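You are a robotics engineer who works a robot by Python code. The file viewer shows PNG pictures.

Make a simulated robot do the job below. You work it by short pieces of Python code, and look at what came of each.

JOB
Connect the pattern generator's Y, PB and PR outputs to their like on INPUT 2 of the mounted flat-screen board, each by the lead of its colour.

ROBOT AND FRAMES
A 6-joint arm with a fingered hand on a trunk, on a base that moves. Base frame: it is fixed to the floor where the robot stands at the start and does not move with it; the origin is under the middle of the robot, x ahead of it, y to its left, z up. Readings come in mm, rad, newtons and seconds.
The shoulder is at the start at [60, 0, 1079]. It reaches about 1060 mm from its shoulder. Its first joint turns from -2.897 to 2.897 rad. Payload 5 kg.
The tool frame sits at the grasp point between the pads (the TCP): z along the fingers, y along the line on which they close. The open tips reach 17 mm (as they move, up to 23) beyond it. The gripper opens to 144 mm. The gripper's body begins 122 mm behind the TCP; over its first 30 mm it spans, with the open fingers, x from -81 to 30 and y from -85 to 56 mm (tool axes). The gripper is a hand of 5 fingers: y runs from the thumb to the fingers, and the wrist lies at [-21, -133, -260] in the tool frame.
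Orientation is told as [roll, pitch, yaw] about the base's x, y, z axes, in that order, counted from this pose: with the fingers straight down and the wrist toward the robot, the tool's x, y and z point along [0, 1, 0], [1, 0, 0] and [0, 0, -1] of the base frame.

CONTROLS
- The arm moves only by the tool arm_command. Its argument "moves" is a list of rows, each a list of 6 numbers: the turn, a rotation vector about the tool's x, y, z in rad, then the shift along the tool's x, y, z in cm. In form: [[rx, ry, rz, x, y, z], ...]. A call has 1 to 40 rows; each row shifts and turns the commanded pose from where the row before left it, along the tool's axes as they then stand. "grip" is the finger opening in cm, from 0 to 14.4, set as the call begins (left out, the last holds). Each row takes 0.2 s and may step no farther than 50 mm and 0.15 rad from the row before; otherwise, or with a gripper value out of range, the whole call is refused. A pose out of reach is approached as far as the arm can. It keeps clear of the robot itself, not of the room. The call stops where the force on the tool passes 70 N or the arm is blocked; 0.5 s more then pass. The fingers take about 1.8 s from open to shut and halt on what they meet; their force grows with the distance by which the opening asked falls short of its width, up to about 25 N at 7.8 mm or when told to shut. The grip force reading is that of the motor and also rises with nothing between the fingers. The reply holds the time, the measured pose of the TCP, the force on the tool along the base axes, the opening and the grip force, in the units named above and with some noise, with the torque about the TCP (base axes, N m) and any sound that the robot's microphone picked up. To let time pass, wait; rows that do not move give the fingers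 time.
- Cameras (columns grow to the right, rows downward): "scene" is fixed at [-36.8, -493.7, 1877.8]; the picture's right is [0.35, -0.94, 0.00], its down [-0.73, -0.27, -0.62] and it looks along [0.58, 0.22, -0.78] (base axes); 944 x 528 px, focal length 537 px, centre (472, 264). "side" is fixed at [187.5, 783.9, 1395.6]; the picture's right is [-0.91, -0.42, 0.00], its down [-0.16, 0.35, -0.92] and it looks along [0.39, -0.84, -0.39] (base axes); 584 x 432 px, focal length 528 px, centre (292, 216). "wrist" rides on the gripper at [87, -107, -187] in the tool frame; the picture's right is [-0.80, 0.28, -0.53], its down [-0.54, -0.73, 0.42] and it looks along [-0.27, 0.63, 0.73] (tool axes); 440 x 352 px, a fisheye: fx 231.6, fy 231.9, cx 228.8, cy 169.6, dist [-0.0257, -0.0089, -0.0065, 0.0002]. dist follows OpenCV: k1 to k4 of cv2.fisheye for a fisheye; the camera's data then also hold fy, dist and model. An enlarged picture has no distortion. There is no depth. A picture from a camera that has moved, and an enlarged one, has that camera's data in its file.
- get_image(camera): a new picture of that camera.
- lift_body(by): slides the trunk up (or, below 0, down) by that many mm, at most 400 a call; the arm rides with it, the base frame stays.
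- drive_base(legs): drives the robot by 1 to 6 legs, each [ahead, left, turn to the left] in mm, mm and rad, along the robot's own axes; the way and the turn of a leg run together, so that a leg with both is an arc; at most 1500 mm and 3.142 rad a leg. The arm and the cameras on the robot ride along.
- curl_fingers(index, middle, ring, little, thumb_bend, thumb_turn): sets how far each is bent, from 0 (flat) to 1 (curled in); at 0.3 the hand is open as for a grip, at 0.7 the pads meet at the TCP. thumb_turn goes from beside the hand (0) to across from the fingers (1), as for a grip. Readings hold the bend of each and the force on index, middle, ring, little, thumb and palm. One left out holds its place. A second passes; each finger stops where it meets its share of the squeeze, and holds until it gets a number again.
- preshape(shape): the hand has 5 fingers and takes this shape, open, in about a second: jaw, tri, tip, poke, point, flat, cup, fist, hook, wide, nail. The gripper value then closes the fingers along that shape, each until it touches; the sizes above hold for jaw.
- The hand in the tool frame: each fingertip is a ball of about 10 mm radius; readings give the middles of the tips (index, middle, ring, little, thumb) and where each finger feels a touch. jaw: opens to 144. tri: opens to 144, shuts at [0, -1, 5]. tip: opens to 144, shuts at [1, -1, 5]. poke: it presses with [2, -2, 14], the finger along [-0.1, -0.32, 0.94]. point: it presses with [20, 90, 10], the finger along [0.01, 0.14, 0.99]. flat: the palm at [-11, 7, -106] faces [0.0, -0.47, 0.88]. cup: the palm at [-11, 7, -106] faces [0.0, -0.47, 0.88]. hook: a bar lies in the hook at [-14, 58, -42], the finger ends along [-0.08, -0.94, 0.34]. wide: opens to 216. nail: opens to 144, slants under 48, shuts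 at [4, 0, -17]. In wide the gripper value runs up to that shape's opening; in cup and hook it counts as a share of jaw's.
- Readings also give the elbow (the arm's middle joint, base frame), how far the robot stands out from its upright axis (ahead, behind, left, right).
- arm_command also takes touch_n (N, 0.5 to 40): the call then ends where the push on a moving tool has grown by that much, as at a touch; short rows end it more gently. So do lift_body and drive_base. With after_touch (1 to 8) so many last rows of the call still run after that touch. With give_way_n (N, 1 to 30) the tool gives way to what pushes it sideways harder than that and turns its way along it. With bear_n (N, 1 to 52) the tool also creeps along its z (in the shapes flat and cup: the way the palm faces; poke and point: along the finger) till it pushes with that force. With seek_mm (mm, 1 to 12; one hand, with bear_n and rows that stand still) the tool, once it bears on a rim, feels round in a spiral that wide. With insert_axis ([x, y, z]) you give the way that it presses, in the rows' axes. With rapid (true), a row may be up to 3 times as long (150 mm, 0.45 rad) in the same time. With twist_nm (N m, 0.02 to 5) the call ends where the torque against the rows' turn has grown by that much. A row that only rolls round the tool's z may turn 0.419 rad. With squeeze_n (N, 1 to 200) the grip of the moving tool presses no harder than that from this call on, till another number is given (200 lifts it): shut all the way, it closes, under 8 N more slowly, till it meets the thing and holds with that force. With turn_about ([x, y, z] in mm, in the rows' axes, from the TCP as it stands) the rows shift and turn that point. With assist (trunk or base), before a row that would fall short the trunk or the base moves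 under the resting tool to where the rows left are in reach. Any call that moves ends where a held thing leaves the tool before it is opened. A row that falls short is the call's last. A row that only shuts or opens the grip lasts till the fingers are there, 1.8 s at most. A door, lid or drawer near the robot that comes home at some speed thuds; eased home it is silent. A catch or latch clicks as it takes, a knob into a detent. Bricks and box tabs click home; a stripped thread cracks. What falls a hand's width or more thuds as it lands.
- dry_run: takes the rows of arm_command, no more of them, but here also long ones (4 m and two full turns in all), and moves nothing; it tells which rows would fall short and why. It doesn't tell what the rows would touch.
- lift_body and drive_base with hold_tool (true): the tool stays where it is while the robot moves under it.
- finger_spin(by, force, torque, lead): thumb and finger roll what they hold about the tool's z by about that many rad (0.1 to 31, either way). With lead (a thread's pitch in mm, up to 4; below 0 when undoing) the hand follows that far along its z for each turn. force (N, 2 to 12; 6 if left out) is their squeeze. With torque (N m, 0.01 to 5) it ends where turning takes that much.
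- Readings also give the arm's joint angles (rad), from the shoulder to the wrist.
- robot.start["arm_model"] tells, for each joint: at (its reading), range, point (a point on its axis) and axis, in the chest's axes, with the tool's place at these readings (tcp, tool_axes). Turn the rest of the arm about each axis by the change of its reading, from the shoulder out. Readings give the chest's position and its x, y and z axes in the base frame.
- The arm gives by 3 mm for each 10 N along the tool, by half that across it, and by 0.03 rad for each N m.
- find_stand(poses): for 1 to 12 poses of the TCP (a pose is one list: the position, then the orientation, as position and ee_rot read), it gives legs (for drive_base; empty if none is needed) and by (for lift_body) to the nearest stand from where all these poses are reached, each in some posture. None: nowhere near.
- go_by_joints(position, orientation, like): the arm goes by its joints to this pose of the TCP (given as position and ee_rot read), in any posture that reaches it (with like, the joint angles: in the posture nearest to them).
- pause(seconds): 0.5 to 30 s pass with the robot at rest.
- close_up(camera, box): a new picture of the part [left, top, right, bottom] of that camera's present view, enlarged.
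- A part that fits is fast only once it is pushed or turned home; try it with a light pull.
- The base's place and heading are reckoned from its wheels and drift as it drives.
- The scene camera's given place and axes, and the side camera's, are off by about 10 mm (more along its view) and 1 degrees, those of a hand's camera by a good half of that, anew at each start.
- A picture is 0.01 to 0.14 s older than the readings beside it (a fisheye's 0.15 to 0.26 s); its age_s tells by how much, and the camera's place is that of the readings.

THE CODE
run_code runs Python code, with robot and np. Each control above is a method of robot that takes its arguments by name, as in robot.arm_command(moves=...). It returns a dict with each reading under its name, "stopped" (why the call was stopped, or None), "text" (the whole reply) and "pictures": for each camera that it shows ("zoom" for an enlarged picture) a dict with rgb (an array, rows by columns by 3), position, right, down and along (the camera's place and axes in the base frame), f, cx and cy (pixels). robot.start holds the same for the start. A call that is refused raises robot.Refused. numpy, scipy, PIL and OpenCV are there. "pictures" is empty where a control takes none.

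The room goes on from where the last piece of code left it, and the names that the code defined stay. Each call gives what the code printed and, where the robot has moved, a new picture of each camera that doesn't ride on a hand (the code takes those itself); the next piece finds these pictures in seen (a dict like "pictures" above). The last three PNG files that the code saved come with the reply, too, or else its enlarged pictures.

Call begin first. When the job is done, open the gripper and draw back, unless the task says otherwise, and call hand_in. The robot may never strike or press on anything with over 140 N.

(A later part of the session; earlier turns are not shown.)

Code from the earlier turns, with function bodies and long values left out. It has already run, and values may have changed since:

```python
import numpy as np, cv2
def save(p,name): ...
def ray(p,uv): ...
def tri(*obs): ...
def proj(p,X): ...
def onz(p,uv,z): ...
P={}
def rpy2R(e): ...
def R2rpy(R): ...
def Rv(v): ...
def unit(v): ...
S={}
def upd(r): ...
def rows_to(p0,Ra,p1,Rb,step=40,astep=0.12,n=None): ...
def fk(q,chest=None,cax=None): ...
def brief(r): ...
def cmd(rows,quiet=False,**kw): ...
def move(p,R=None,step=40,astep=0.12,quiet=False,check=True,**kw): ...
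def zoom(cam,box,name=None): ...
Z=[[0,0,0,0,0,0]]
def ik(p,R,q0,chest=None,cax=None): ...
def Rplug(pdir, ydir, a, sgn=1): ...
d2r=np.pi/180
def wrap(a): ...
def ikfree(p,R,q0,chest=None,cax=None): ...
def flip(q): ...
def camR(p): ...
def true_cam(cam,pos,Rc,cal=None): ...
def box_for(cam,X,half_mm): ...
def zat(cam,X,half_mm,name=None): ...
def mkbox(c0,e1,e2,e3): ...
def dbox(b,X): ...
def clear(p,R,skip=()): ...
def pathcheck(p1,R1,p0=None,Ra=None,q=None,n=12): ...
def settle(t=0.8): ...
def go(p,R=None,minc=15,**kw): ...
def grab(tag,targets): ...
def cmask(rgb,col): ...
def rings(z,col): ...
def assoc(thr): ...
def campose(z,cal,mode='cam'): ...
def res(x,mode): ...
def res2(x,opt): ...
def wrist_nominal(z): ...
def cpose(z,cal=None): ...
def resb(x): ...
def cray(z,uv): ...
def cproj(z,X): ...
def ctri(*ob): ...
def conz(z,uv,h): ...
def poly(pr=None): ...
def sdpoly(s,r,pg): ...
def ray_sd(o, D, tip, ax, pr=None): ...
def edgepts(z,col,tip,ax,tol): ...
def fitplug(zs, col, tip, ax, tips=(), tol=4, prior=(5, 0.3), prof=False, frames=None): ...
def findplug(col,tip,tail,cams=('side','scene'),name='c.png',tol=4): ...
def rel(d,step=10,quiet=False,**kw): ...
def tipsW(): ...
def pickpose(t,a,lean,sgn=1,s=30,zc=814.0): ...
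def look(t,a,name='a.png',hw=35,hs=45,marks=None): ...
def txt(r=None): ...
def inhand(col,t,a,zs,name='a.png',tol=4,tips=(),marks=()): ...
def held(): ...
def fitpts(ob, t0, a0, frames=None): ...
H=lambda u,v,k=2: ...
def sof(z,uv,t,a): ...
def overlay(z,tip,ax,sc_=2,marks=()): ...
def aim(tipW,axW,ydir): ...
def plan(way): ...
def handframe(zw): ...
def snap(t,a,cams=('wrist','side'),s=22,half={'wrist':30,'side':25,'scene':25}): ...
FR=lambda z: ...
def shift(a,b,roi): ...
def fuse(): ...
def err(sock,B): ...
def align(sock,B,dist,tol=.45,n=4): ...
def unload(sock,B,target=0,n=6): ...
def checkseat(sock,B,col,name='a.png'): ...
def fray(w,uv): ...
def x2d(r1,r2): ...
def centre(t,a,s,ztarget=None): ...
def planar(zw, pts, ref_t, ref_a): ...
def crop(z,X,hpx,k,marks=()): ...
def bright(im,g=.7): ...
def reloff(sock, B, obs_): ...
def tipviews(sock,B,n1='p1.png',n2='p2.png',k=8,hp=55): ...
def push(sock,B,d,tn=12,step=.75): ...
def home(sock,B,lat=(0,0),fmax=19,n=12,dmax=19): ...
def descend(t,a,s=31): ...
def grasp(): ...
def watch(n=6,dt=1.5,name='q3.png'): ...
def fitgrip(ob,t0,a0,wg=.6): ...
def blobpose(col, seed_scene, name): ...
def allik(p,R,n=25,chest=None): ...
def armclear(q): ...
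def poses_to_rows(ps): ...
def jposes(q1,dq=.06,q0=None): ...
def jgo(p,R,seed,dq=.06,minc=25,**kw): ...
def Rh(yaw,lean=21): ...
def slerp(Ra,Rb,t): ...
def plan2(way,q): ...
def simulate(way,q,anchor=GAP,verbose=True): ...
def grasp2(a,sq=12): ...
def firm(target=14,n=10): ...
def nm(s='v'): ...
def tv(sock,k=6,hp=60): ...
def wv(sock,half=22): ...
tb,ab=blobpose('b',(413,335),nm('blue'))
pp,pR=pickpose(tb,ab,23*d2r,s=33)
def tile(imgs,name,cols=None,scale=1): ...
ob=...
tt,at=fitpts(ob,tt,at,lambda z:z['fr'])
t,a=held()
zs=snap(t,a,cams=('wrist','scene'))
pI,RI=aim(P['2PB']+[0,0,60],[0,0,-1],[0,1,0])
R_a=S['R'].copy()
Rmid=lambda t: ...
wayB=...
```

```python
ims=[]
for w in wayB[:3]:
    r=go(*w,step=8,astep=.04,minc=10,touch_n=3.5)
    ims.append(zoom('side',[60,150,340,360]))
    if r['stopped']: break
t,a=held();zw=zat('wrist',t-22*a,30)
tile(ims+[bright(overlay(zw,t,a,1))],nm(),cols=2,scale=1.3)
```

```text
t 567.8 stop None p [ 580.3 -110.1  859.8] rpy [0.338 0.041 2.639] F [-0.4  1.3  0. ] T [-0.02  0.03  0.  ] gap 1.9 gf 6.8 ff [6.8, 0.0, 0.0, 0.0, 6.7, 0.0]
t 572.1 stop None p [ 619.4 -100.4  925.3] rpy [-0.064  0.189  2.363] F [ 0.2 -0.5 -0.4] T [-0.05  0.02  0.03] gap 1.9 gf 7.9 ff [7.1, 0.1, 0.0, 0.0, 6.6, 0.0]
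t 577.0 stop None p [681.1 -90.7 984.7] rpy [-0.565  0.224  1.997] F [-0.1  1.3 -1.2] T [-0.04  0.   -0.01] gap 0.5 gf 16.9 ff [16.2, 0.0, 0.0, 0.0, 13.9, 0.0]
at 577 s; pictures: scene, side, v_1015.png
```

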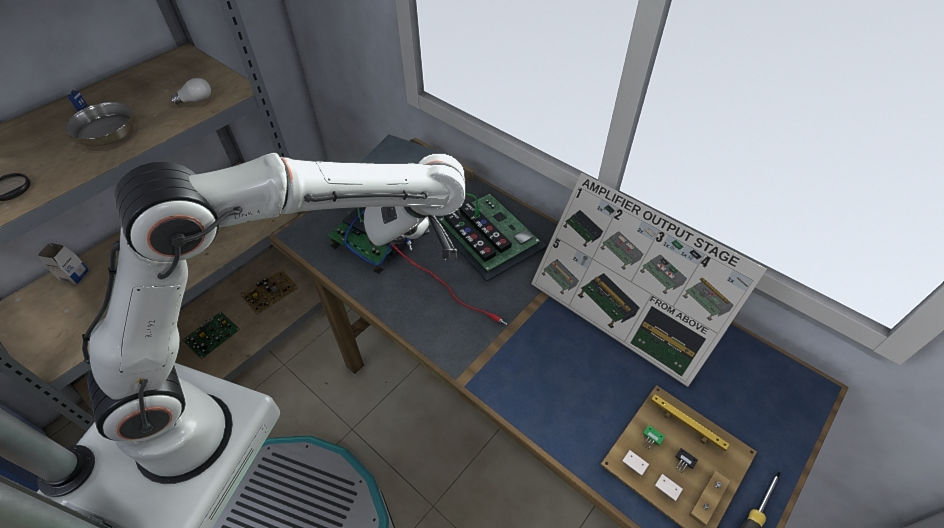

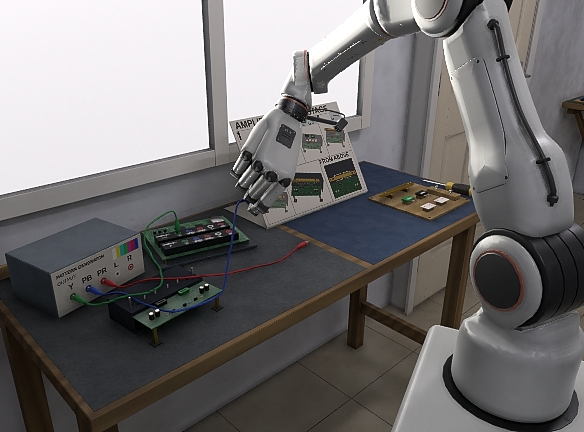

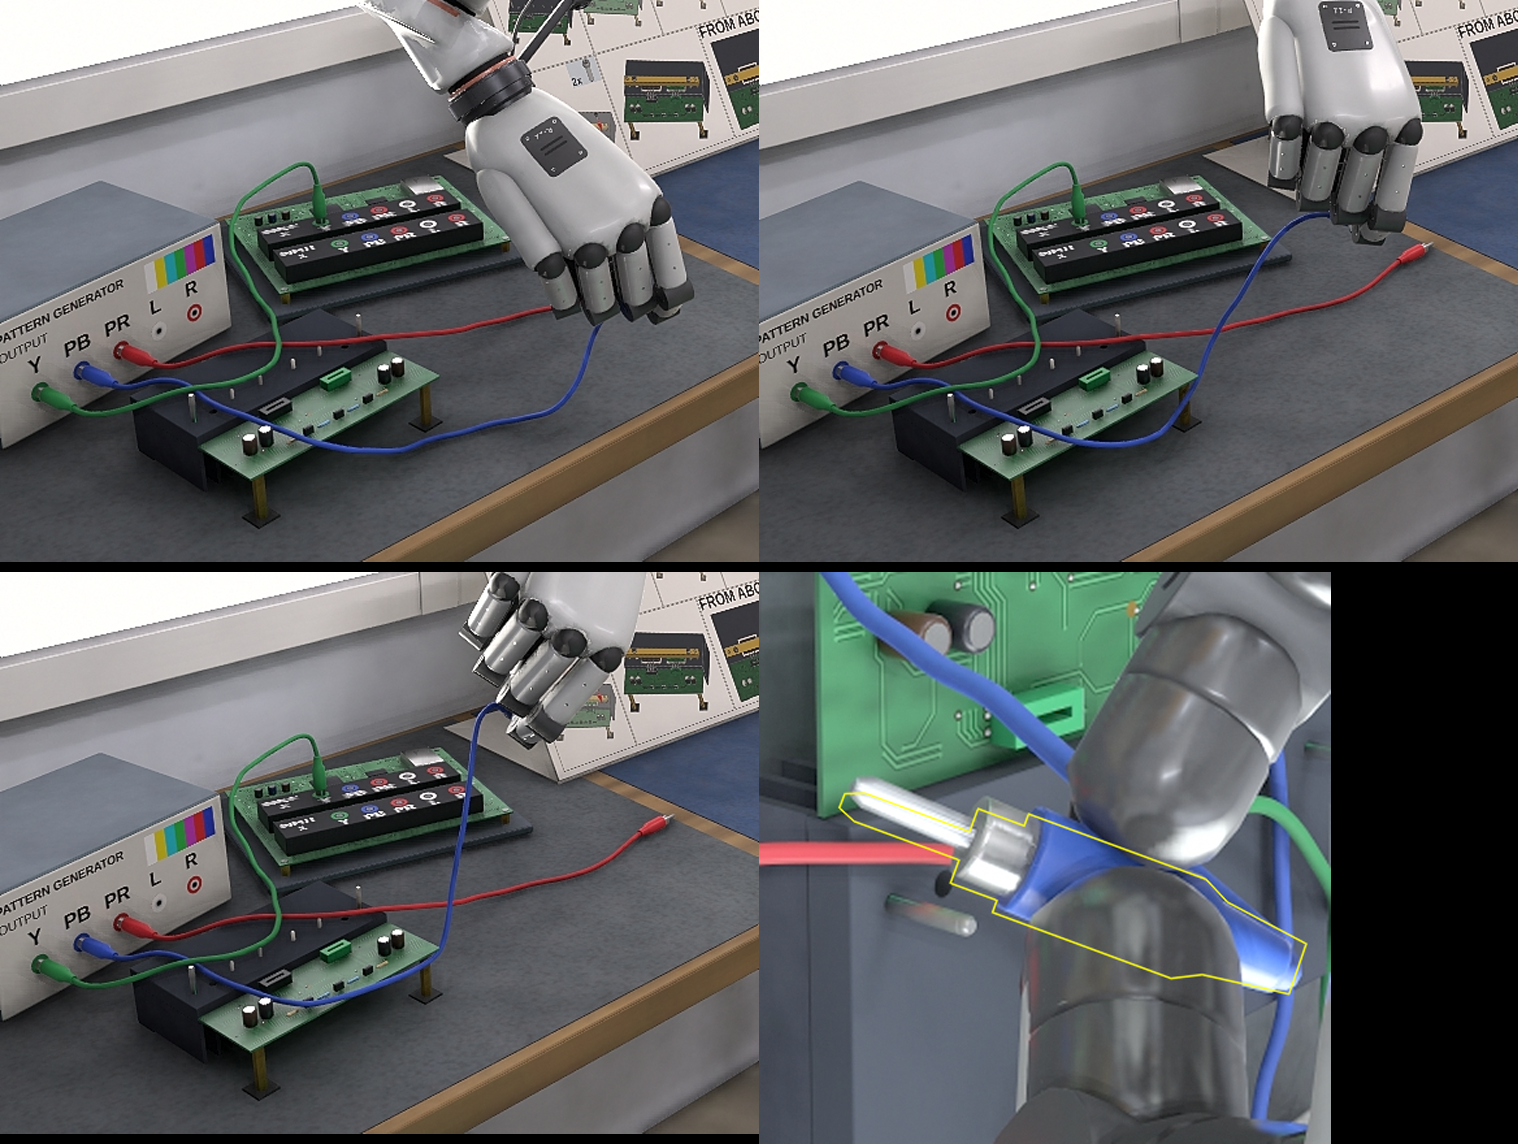

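```python
settle(1.0);print(S['r']['text'])
z1=zoom('side',[150,260,250,335]);z2=zoom('scene',[325,200,425,290])
w=robot.get_image(camera='wrist')['pictures']['wrist']['rgb']
tile([bright(z1['rgb']),bright(z2['rgb'])],nm())
tile([w],nm(),scale=2.2)
t,a=held();zs=snap(t,a,cams=('wrist','side'))
tile([bright(overlay(zs[0],t,a,2)),bright(overlay(zs[1],t,a,1.6))],nm())
```

```text
time_s: 578.0
position: [681.0, -91.0, 984.8]
ee_rot: [-0.565, 0.224, 1.997]
wrist_force: [0.3, 1.4, -1.9]
mean force: [0.02, 0.61, -1.74]
torque: [-0.05, 0.04, 0.01]
finger_gap: 0.6
grip_force: 17.1
shape: nail
bend: [0.74, 1.0, 1.0, 1.0, 0.55, 1.0]
finger forces: [16.2, 0.0, 0.1, 0.1, 13.8, 0.0]
fingertips: [[5.4, 10.7, -15.2], [-11.8, -2.4, -83.3], [-34.5, -6.4, -93.0], [-51.9, -7.6, -100.6], [3.1, -12.8, -17.2]]
touch: [[-0.1, 4.0, -7.8], -, -, -, [2.1, -5.5, -8.5]]
joint angles: [0.667, 0.419, 0.0, 1.609, 0.127, 1.669, 2.658]
elbow: [299.5, 25.4, 1385.1]
trunk travel left (down, up): [-488.0, 102.0]
robot x, y, heading: [98.4, 140.3, -0.003]
stands out: [609.0, 319.0, 319.0, 417.0]
chest position: [99.0, 138.6, 1079.3]
chest axes: [[1.0, -0.0023, -0.001], [0.0023, 1.0, 0.0004], [0.001, -0.0005, 1.0]]
at 578 s; pictures: scene, side, v_1016.png, v_1017.png, v_1018.png
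```

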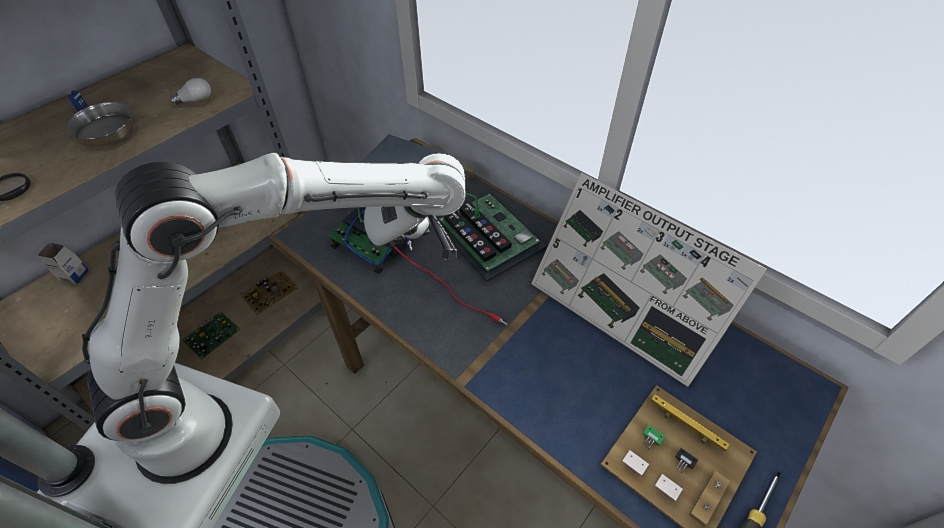

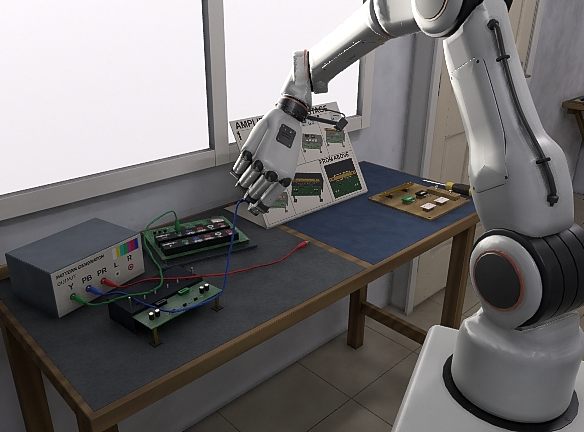

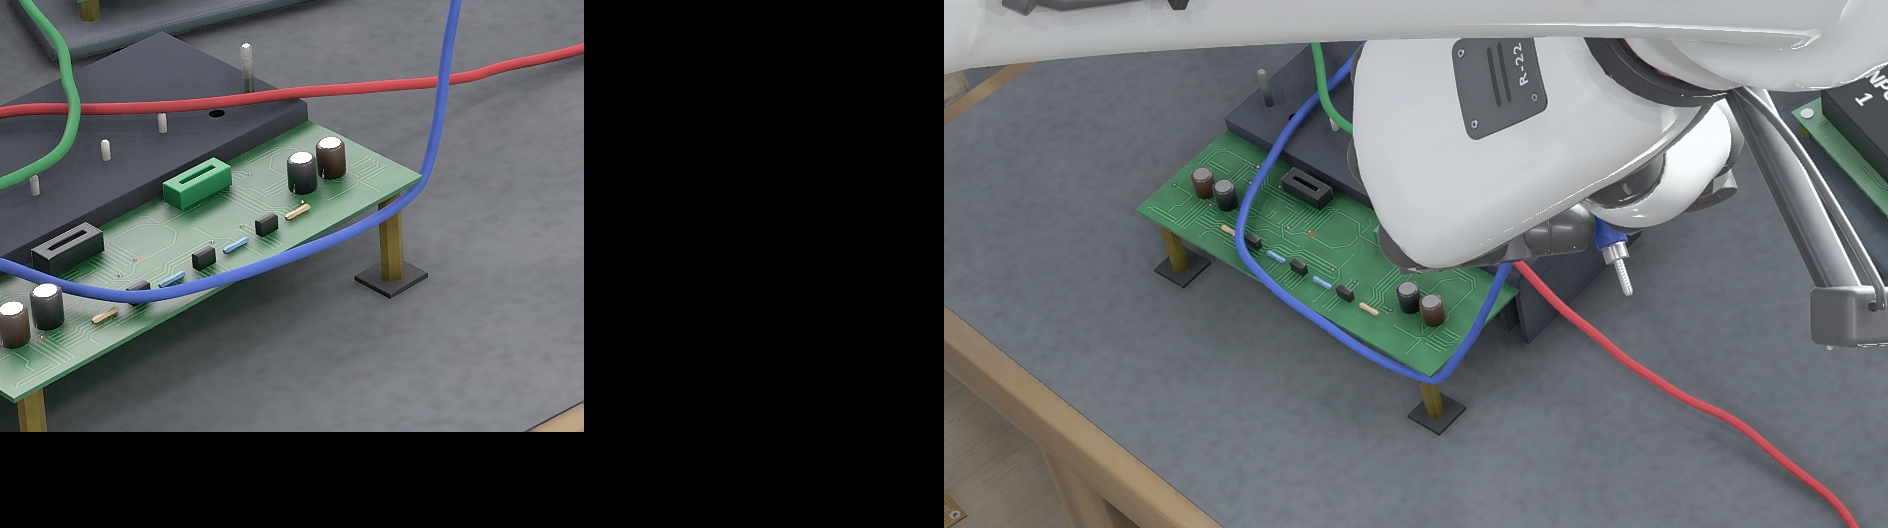

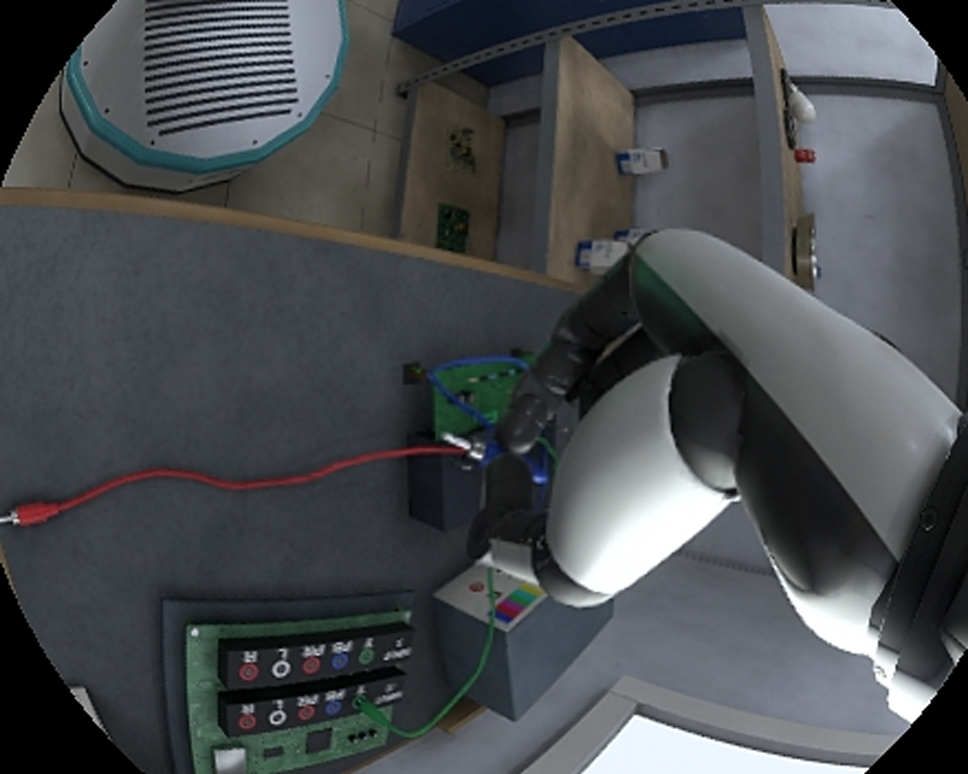

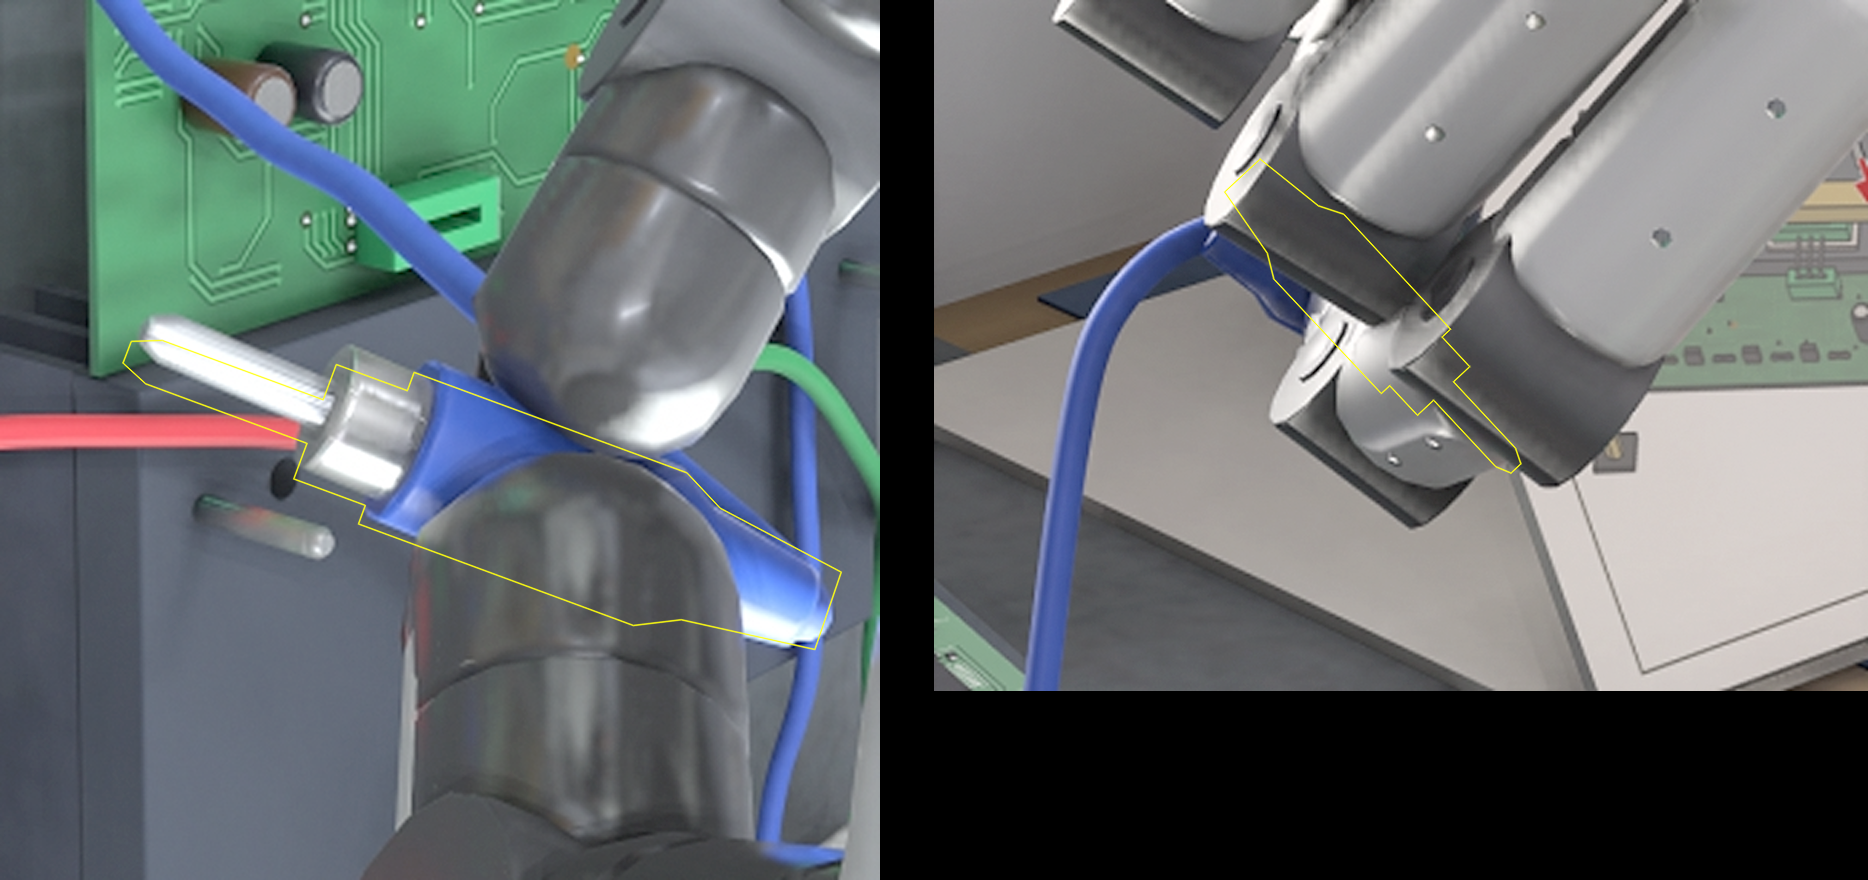

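```python
z2['cam']='scene';z2['fr']=zs[0]['fr']
ob=[(zs[0],H(147,326),0),(zs[0],H(335,413),13.5),(zs[0],H(812,606),52),(zs[1],H(281,235,1.6),52),(z2,(684,294),0)]
t1,a1=fitpts(ob,tt,at,lambda z:z['fr']);print(t1,a1,np.degrees(np.arcsin(a1[2])))
ttB0,atB0=tt.copy(),at.copy()
r=go(*wayB[1],step=8,astep=.04,minc=10,touch_n=3.5)
r=go([590,-80,890],Rmid(.1),step=8,astep=.04,minc=10,touch_n=3.5)
z1=zoom('side',[90,220,330,350]);z2=zoom('scene',[315,200,445,350])
tile([bright(z1['rgb']),bright(z2['rgb'])],nm())
tt,at=t1,a1
t,a=held();zs=snap(t,a,cams=('wrist','scene'))
tile([bright(overlay(zs[0],t,a,2)),bright(overlay(zs[1],t,a,1))],nm())
```

```text
fit rms 0.54
[32.915 -3.486 -4.58 ] [ 0.987 -0.11   0.119] 6.856587593171297
t 582.7 stop None p [619.4 -98.4 926.1] rpy [-0.052  0.191  2.372] F [ 0.6 -0.7  0.9] T [ 0.03 -0.01 -0.01] gap 1.7 gf 7.8 ff [6.8, 0.0, 0.0, 0.0, 6.1, 0.0]
t 586.2 stop None p [590.2 -80.4 889.1] rpy [0.262 0.083 2.586] F [ 0.5 -0.7  0.2] T [-0.05  0.01 -0.01] gap 1.7 gf 7.8 ff [6.1, 0.0, 0.0, 0.0, 5.9, 0.0]
at 586 s; pictures: scene, side, v_1019.png, v_1020.png
```

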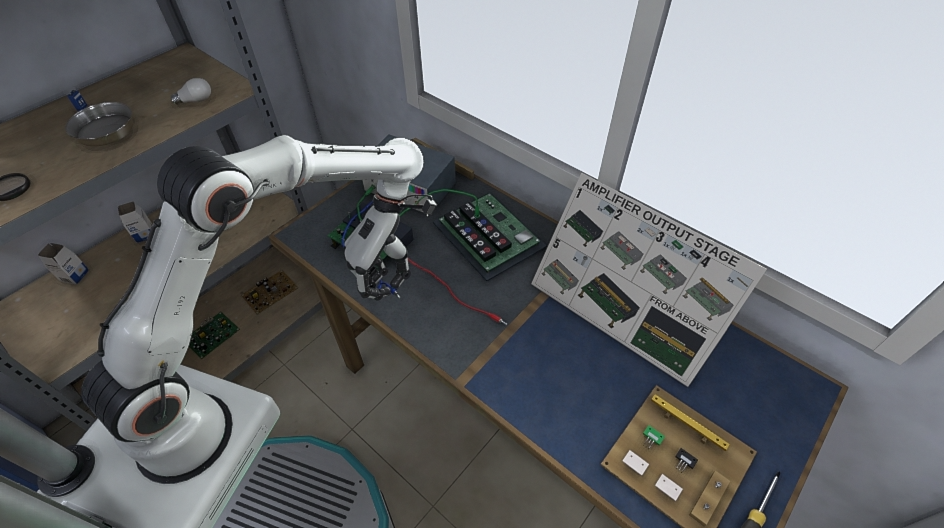

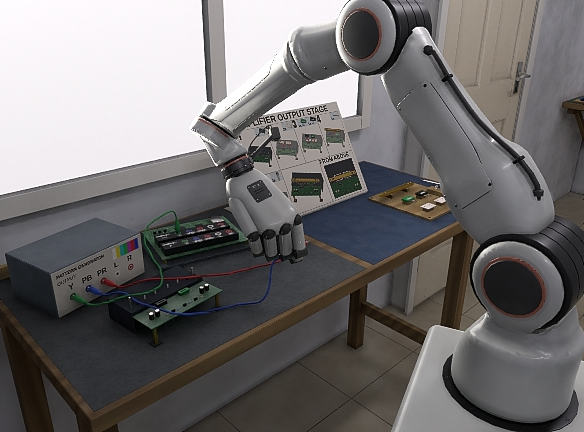

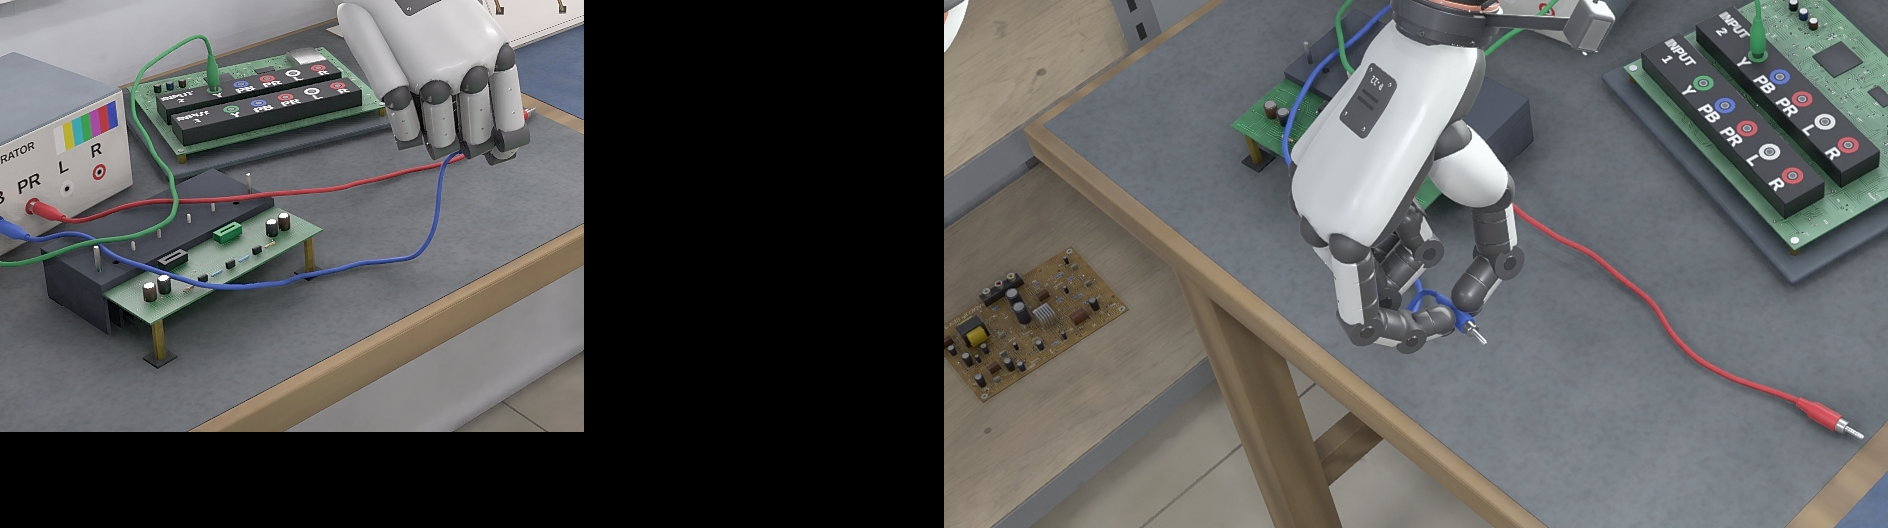

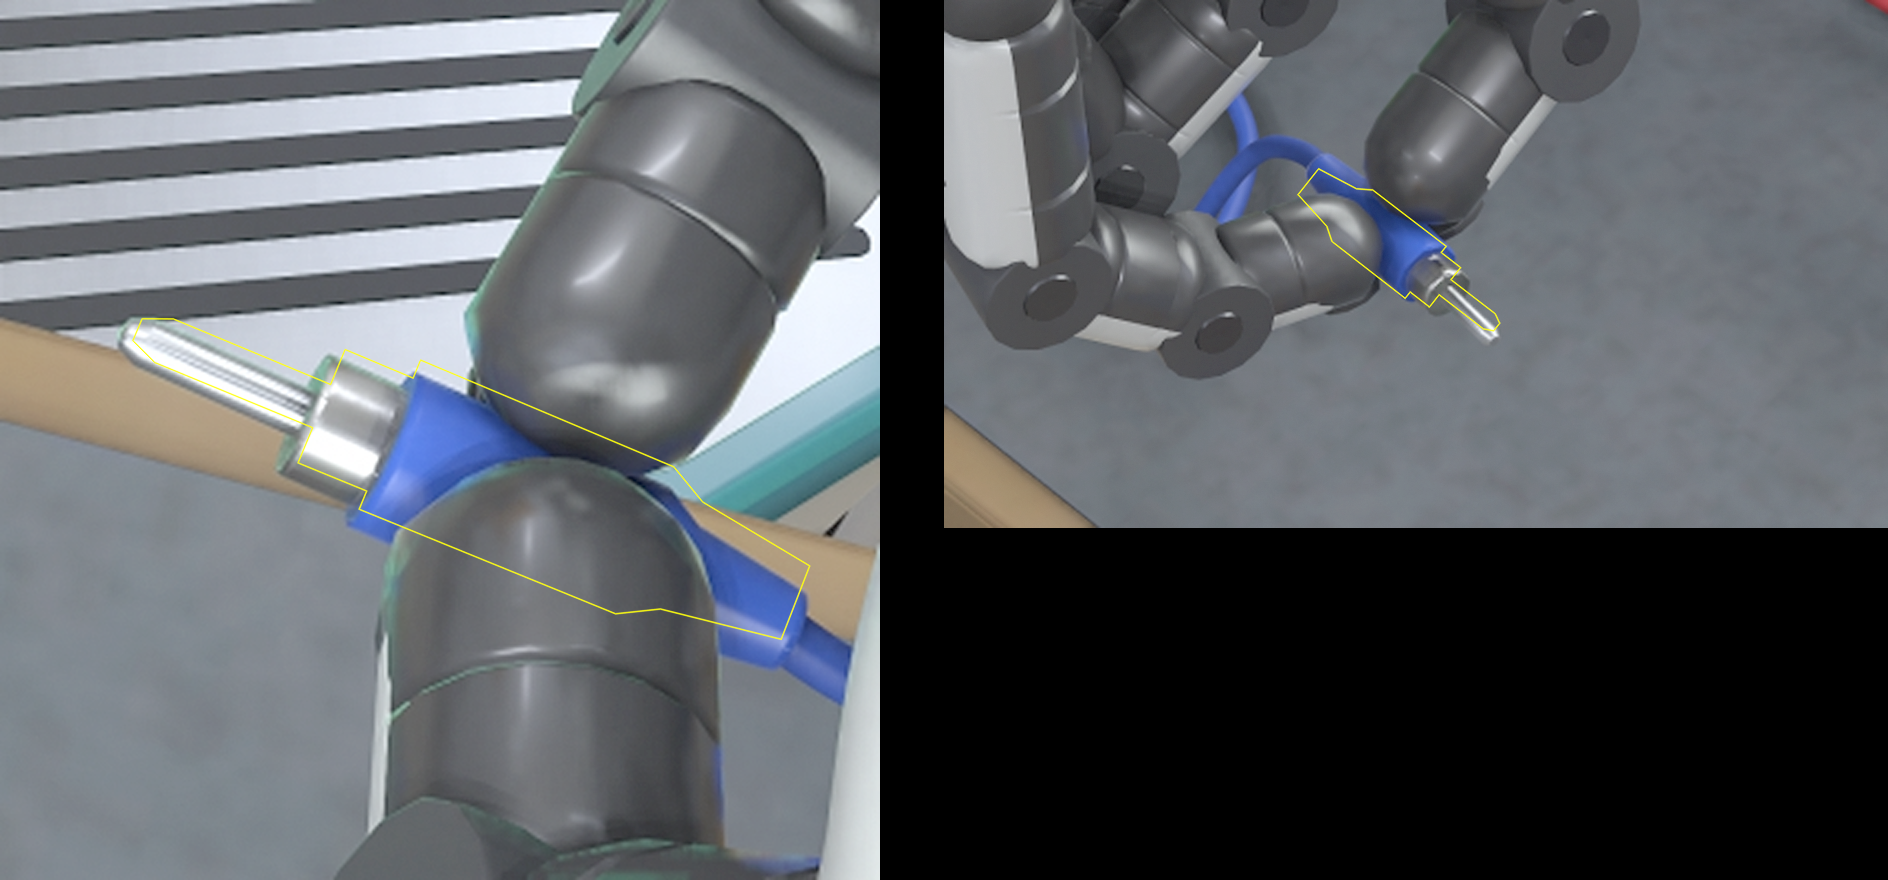

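```python
ob=[(zs[0],H(121,332),0),(zs[0],H(307,412),13.5),(zs[0],H(794,633),52),(zs[1],(553,339),0),(zs[1],(369,157),52)]
tt,at=fitpts(ob,tt,at,lambda z:z['fr']);print(tt,at,np.degrees(np.arcsin(at[2])))
pF,RF=aim(P['2PB']+[0,0,-16],[0,0,-1],[0,1,0]);print(clear(pF,RF)[:4])
```

```text
fit rms 0.29
[33.108 -2.463 -2.031] [ 0.974 -0.03   0.223] 12.910009005256788
[(-14.6, 'table', 'cam'), (3.0, 'blocks', 'ttip'), (14.0, 'board', 'ttip'), (64.8, 'poster', 'cam')]
at 586 s; pictures: none, as the robot has not moved
```

```python
_tt,_at=tt.copy(),at.copy()
for L in (18,21,24,27):
    at=np.array([np.cos(L*d2r),0,np.sin(L*d2r)]);tt=np.array([2.5,-1.5,-10])+32*at
    for s_ in ('2PB','2PR'):
        pF,RF=aim(P[s_]+[0,0,-16],[0,0,-1],[0,1,0]);print(L,s_,clear(pF,RF)[:4])
tt,at=_tt,_at
tn=np.array([552,-186,804.6]);an=unit([-.446,-.895,0])
pp,pR=pickpose(tn,an,24*d2r,s=33);print(pp)
go(pp+[5,15,45],pR,step=8,astep=.04,minc=10,touch_n=3.5)
go(pp+[0,0,9],pR,step=4,astep=.04,minc=3,touch_n=3)
fuse();print(held(),tipsW())
r=rel([0,0,-13],step=.8,touch_n=2.5,quiet=True);settle();fuse();txt();print(r['stopped'],tipsW(),held())
t,a=held();zs=snap(t,a,cams=('wrist','scene'),half={'wrist':40,'scene':40})
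tile([bright(overlay(zs[0],t,a,1.6)),bright(overlay(zs[1],t,a,1))],nm())
```

```text
18 2PB [(3.6, 'blocks', 'itip'), (6.0, 'table', 'cam'), (14.6, 'board', 'itip'), (69.7, 'poster', 'cam')]
18 2PR [(3.6, 'blocks', 'itip'), (6.0, 'table', 'cam'), (14.6, 'board', 'itip'), (70.6, 'poster', 'cam')]
21 2PB [(4.0, 'blocks', 'itip'), (15.0, 'board', 'itip'), (16.3, 'table', 'cam'), (74.1, 'poster', 'cam')]
21 2PR [(3.9, 'blocks', 'itip'), (14.9, 'board', 'itip'), (16.2, 'table', 'cam'), (75.1, 'poster', 'cam')]
24 2PB [(4.3, 'blocks', 'itip'), (15.3, 'board', 'itip'), (26.5, 'table', 'cam'), (78.9, 'poster', 'cam')]
24 2PR [(4.2, 'blocks', 'itip'), (15.2, 'board', 'itip'), (26.4, 'table', 'cam'), (80.0, 'poster', 'cam')]
27 2PB [(4.6, 'blocks', 'itip'), (15.6, 'board', 'itip'), (36.8, 'table', 'cam'), (83.7, 'poster', 'cam')]
27 2PR [(4.5, 'blocks', 'itip'), (15.5, 'board', 'itip'), (36.7, 'table', 'cam'), (85.0, 'poster', 'cam')]
[ 563.582 -157.937  797.203]
t 590.8 stop None p [ 569.4 -143.7  841.6] rpy [ 0.418 -0.003  2.683] F [ 0.   0.3 -0.7] T [-0.03 -0.01  0.03] gap 1.7 gf 8.1 ff [6.1, 0.0, 0.1, 0.0, 6.0, 0.1]
t 594.0 stop None p [ 562.7 -157.4  806.7] rpy [0.416 0.001 2.677] F [0.  0.7 0.6] T [ 0.    0.   -0.02] gap 1.7 gf 7.9 ff [5.7, 0.0, 0.1, 0.0, 6.0, 0.1]
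(array([ 551.448, -185.573,  822.502]), array([-0.413, -0.89 ,  0.192])) [array([ 553.765, -152.936,  822.482]), array([ 577.388, -160.48 ,  825.496])]
time_s: 597.9 | position: [562.1, -158.0, 796.5] | ee_rot: [0.416, 0.001, 2.677] | wrist_force: [-0.6, 0.3, 0.7] | mean force: [0.0, -0.01, -0.08] | torque: [0.04, 0.0, -0.01] | finger_gap: 1.7 | grip_force: 7.7 | finger forces: [6.7, 0.0, 0.1, 0.1, 7.1, 0.1] | fingertips: [[5.1, 9.7, -15.7], [-11.8, -2.4, -83.3], [-36.4, -6.0, -93.1], [-53.4, -7.6, -100.9], [3.2, -14.4, -18.6]] | touch: [[3.2, 2.4, -11.0], -, -, -, [2.9, -5.2, -12.2]]
stopped in row 13: the force on the tool changed by as much as was asked; the commanded pose now lies on the row's line, as far along as the tool got [array([ 553.694, -152.591,  813.098]), array([ 576.548, -160.767,  815.02 ])] (array([ 550.639, -185.888,  811.989]), array([-0.413, -0.891,  0.191]))
at 598 s; pictures: scene, side, v_1021.png
```

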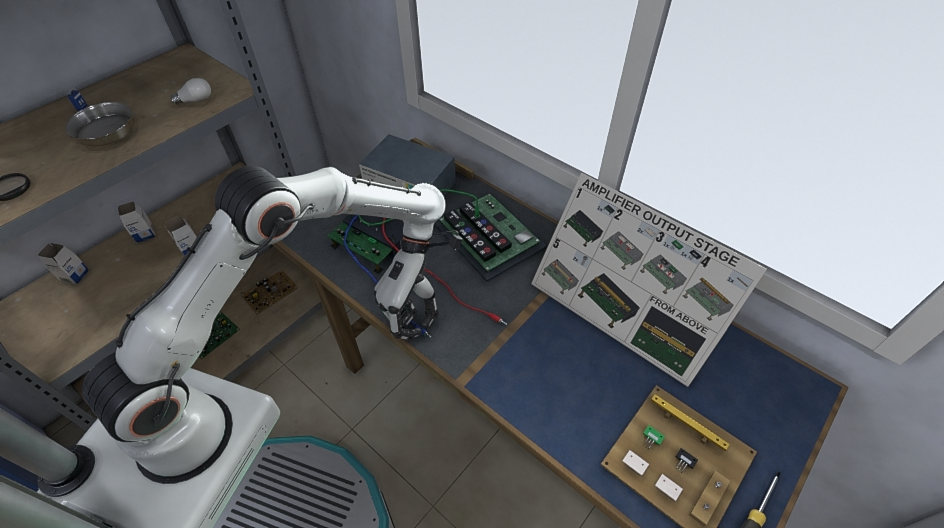

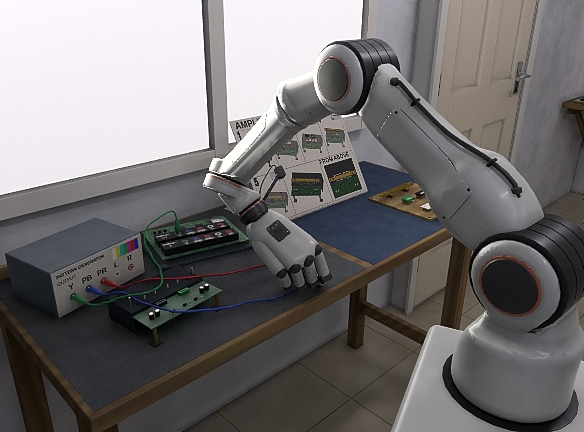

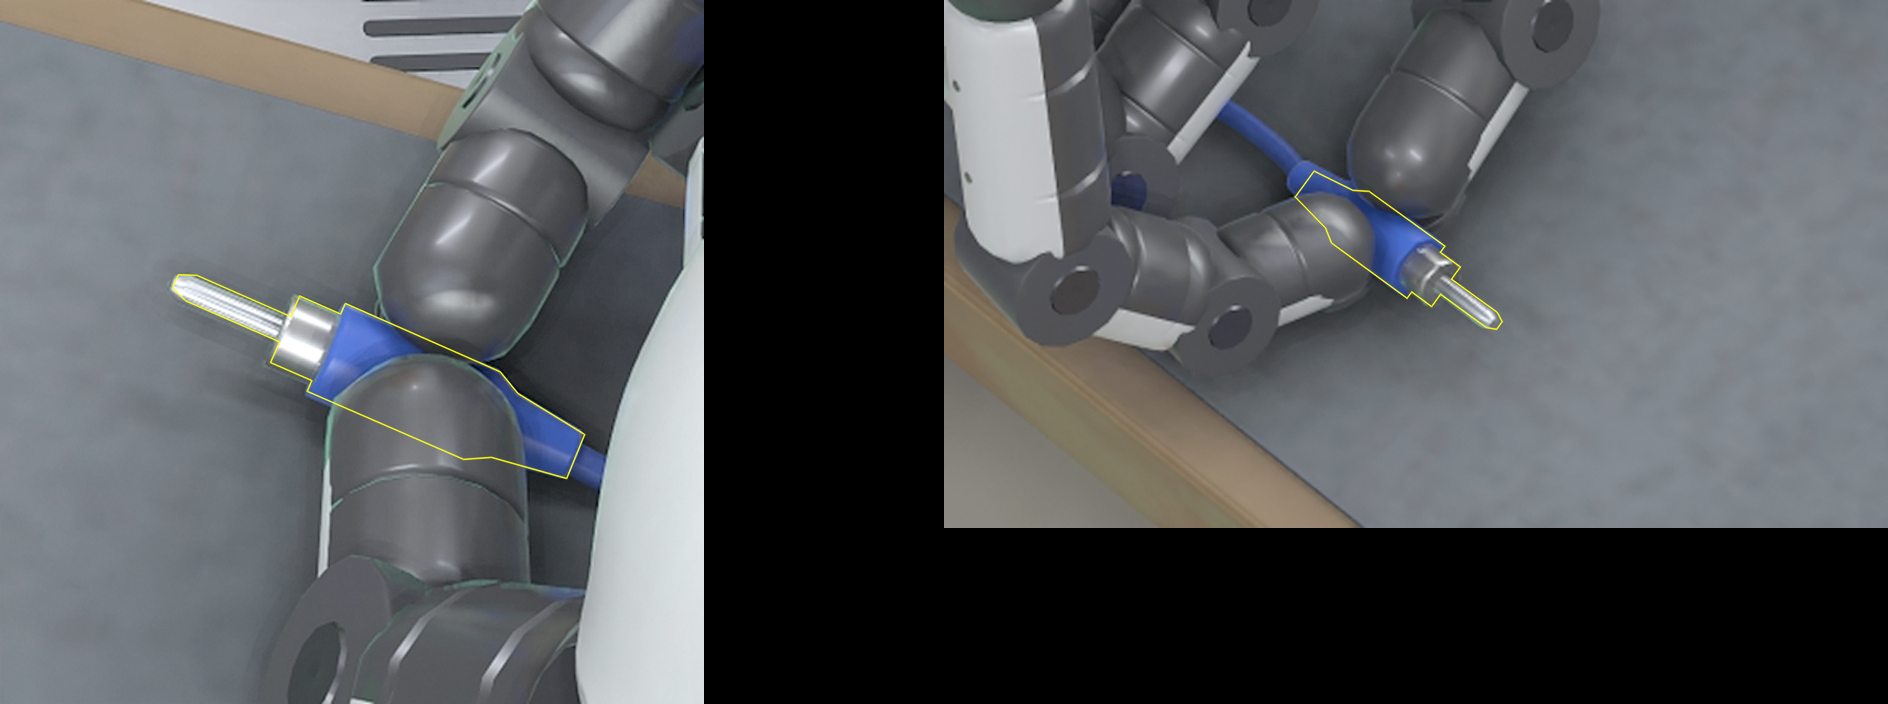

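```python
cmd(Z*3,grip=0,squeeze_n=5);cmd(Z*5,grip=1.7);settle(.8);fuse();txt()
t,a=held();t0=t.copy();t0[2]=804.6;a0=unit([a[0],a[1],0])
zs=snap(t0,a0,cams=('wrist','scene'),half={'wrist':40,'scene':40})
tile([bright(overlay(zs[0],t0,a0,1.6)),bright(overlay(zs[1],t0,a0,1))],nm())
```

```text
t 599.0 stop None p [ 562.  -158.2  796.6] rpy [0.416 0.001 2.677] F [-1.2 -0.5  0.1] T [ 0.05 -0.01  0.  ] gap 2.1 gf 2.8 ff [2.4, 0.0, 0.1, 0.0, 3.0, 0.1]
t 600.9 stop None p [ 562.1 -158.   796.4] rpy [0.416 0.001 2.677] F [-0.2  0.5 -0.1] T [0.01 0.01 0.  ] gap 16.3 gf 0.2 ff [0.1, 0.1, 0.0, 0.1, 0.0, 0.0]
time_s: 601.7 | position: [562.1, -158.0, 796.4] | ee_rot: [0.416, 0.001, 2.677] | wrist_force: [0.2, -0.2, 0.6] | mean force: [0.02, -0.18, -0.17] | torque: [0.01, -0.02, -0.01] | finger_gap: 16.3 | grip_force: 0.0 | finger forces: [0.0, 0.0, 0.1, 0.0, 0.0, 0.0] | fingertips: [[3.6, 19.7, -15.4], [-12.8, -6.8, -67.8], [-35.3, -9.5, -78.5], [-51.3, -12.0, -88.0], [2.9, -20.5, -17.4]]
at 602 s; pictures: scene, side, v_1022.png
```

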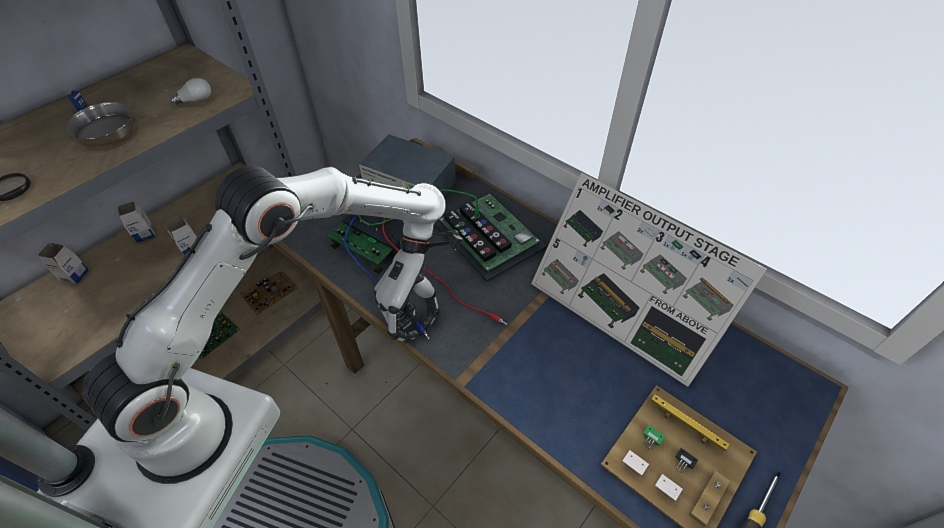

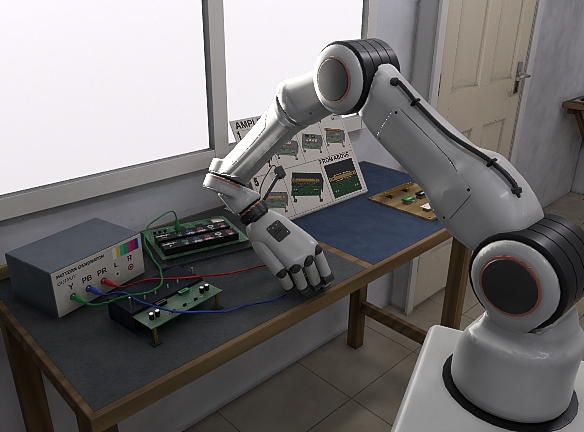

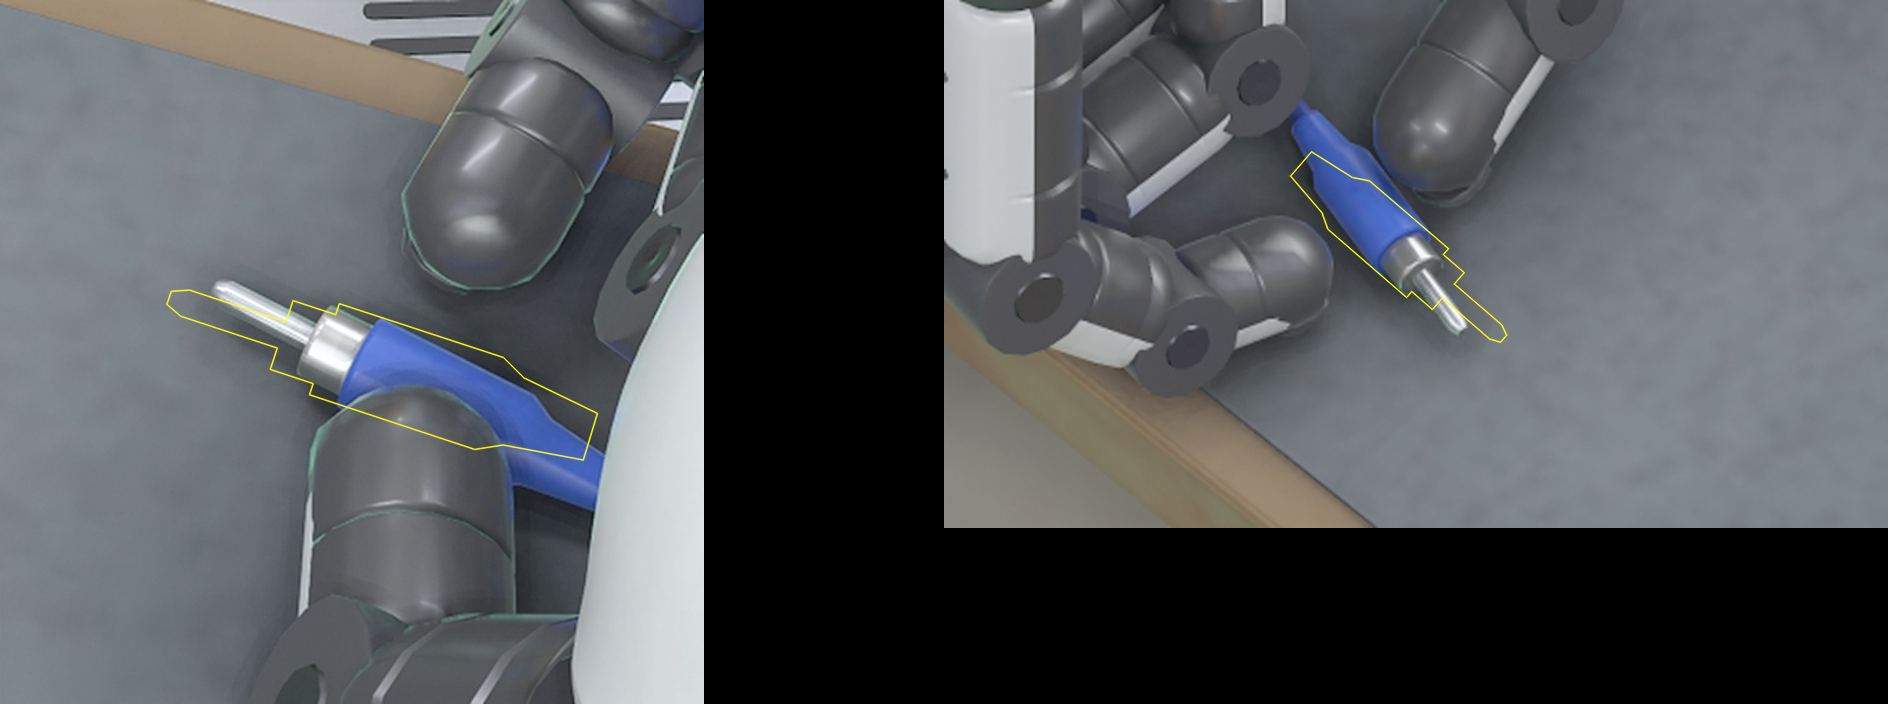

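```python
tip=conz(zs[1],(1461-944,330),804.8);tail=conz(zs[1],(1301-944,117),805.5);print(tip,tail,np.linalg.norm(tip-tail))
cmd(Z*3,grip=2.2,quiet=True)
rel([0,0,18],step=3,touch_n=3,quiet=True);settle();fuse()
tb=tip;ab=unit([*(tip-tail)[:2],0]);print(ab)
pp,pR=pickpose(tb,ab,24*d2r,s=33)
go(pp+[0,0,18],pR,step=4,astep=.03,minc=5,touch_n=3);fuse()
zs=snap(tb,ab,cams=('wrist','scene'),half={'wrist':40,'scene':40})
tile([bright(overlay(zs[0],tb,ab,1.6)),bright(overlay(zs[1],tb,ab,1))],nm())
print(S['q'])
```

```text
[ 549.619 -178.455  804.8  ] [ 580.885 -135.362  805.5  ] 53.244918955017276
[-0.587 -0.809  0.   ]
t 607.7 stop None p [ 564.8 -153.9  816. ] rpy [0.424 0.005 2.516] F [ 0.9 -0.2 -0.7] T [-0.01  0.03  0.05] gap 19.0 gf 0.0 ff [0.1, 0.1, 0.0, 0.0, 0.0, 0.0]
[ 0.428  0.888  0.     1.353 -0.86   1.99   2.894]
at 608 s; pictures: scene, side, v_1023.png
```

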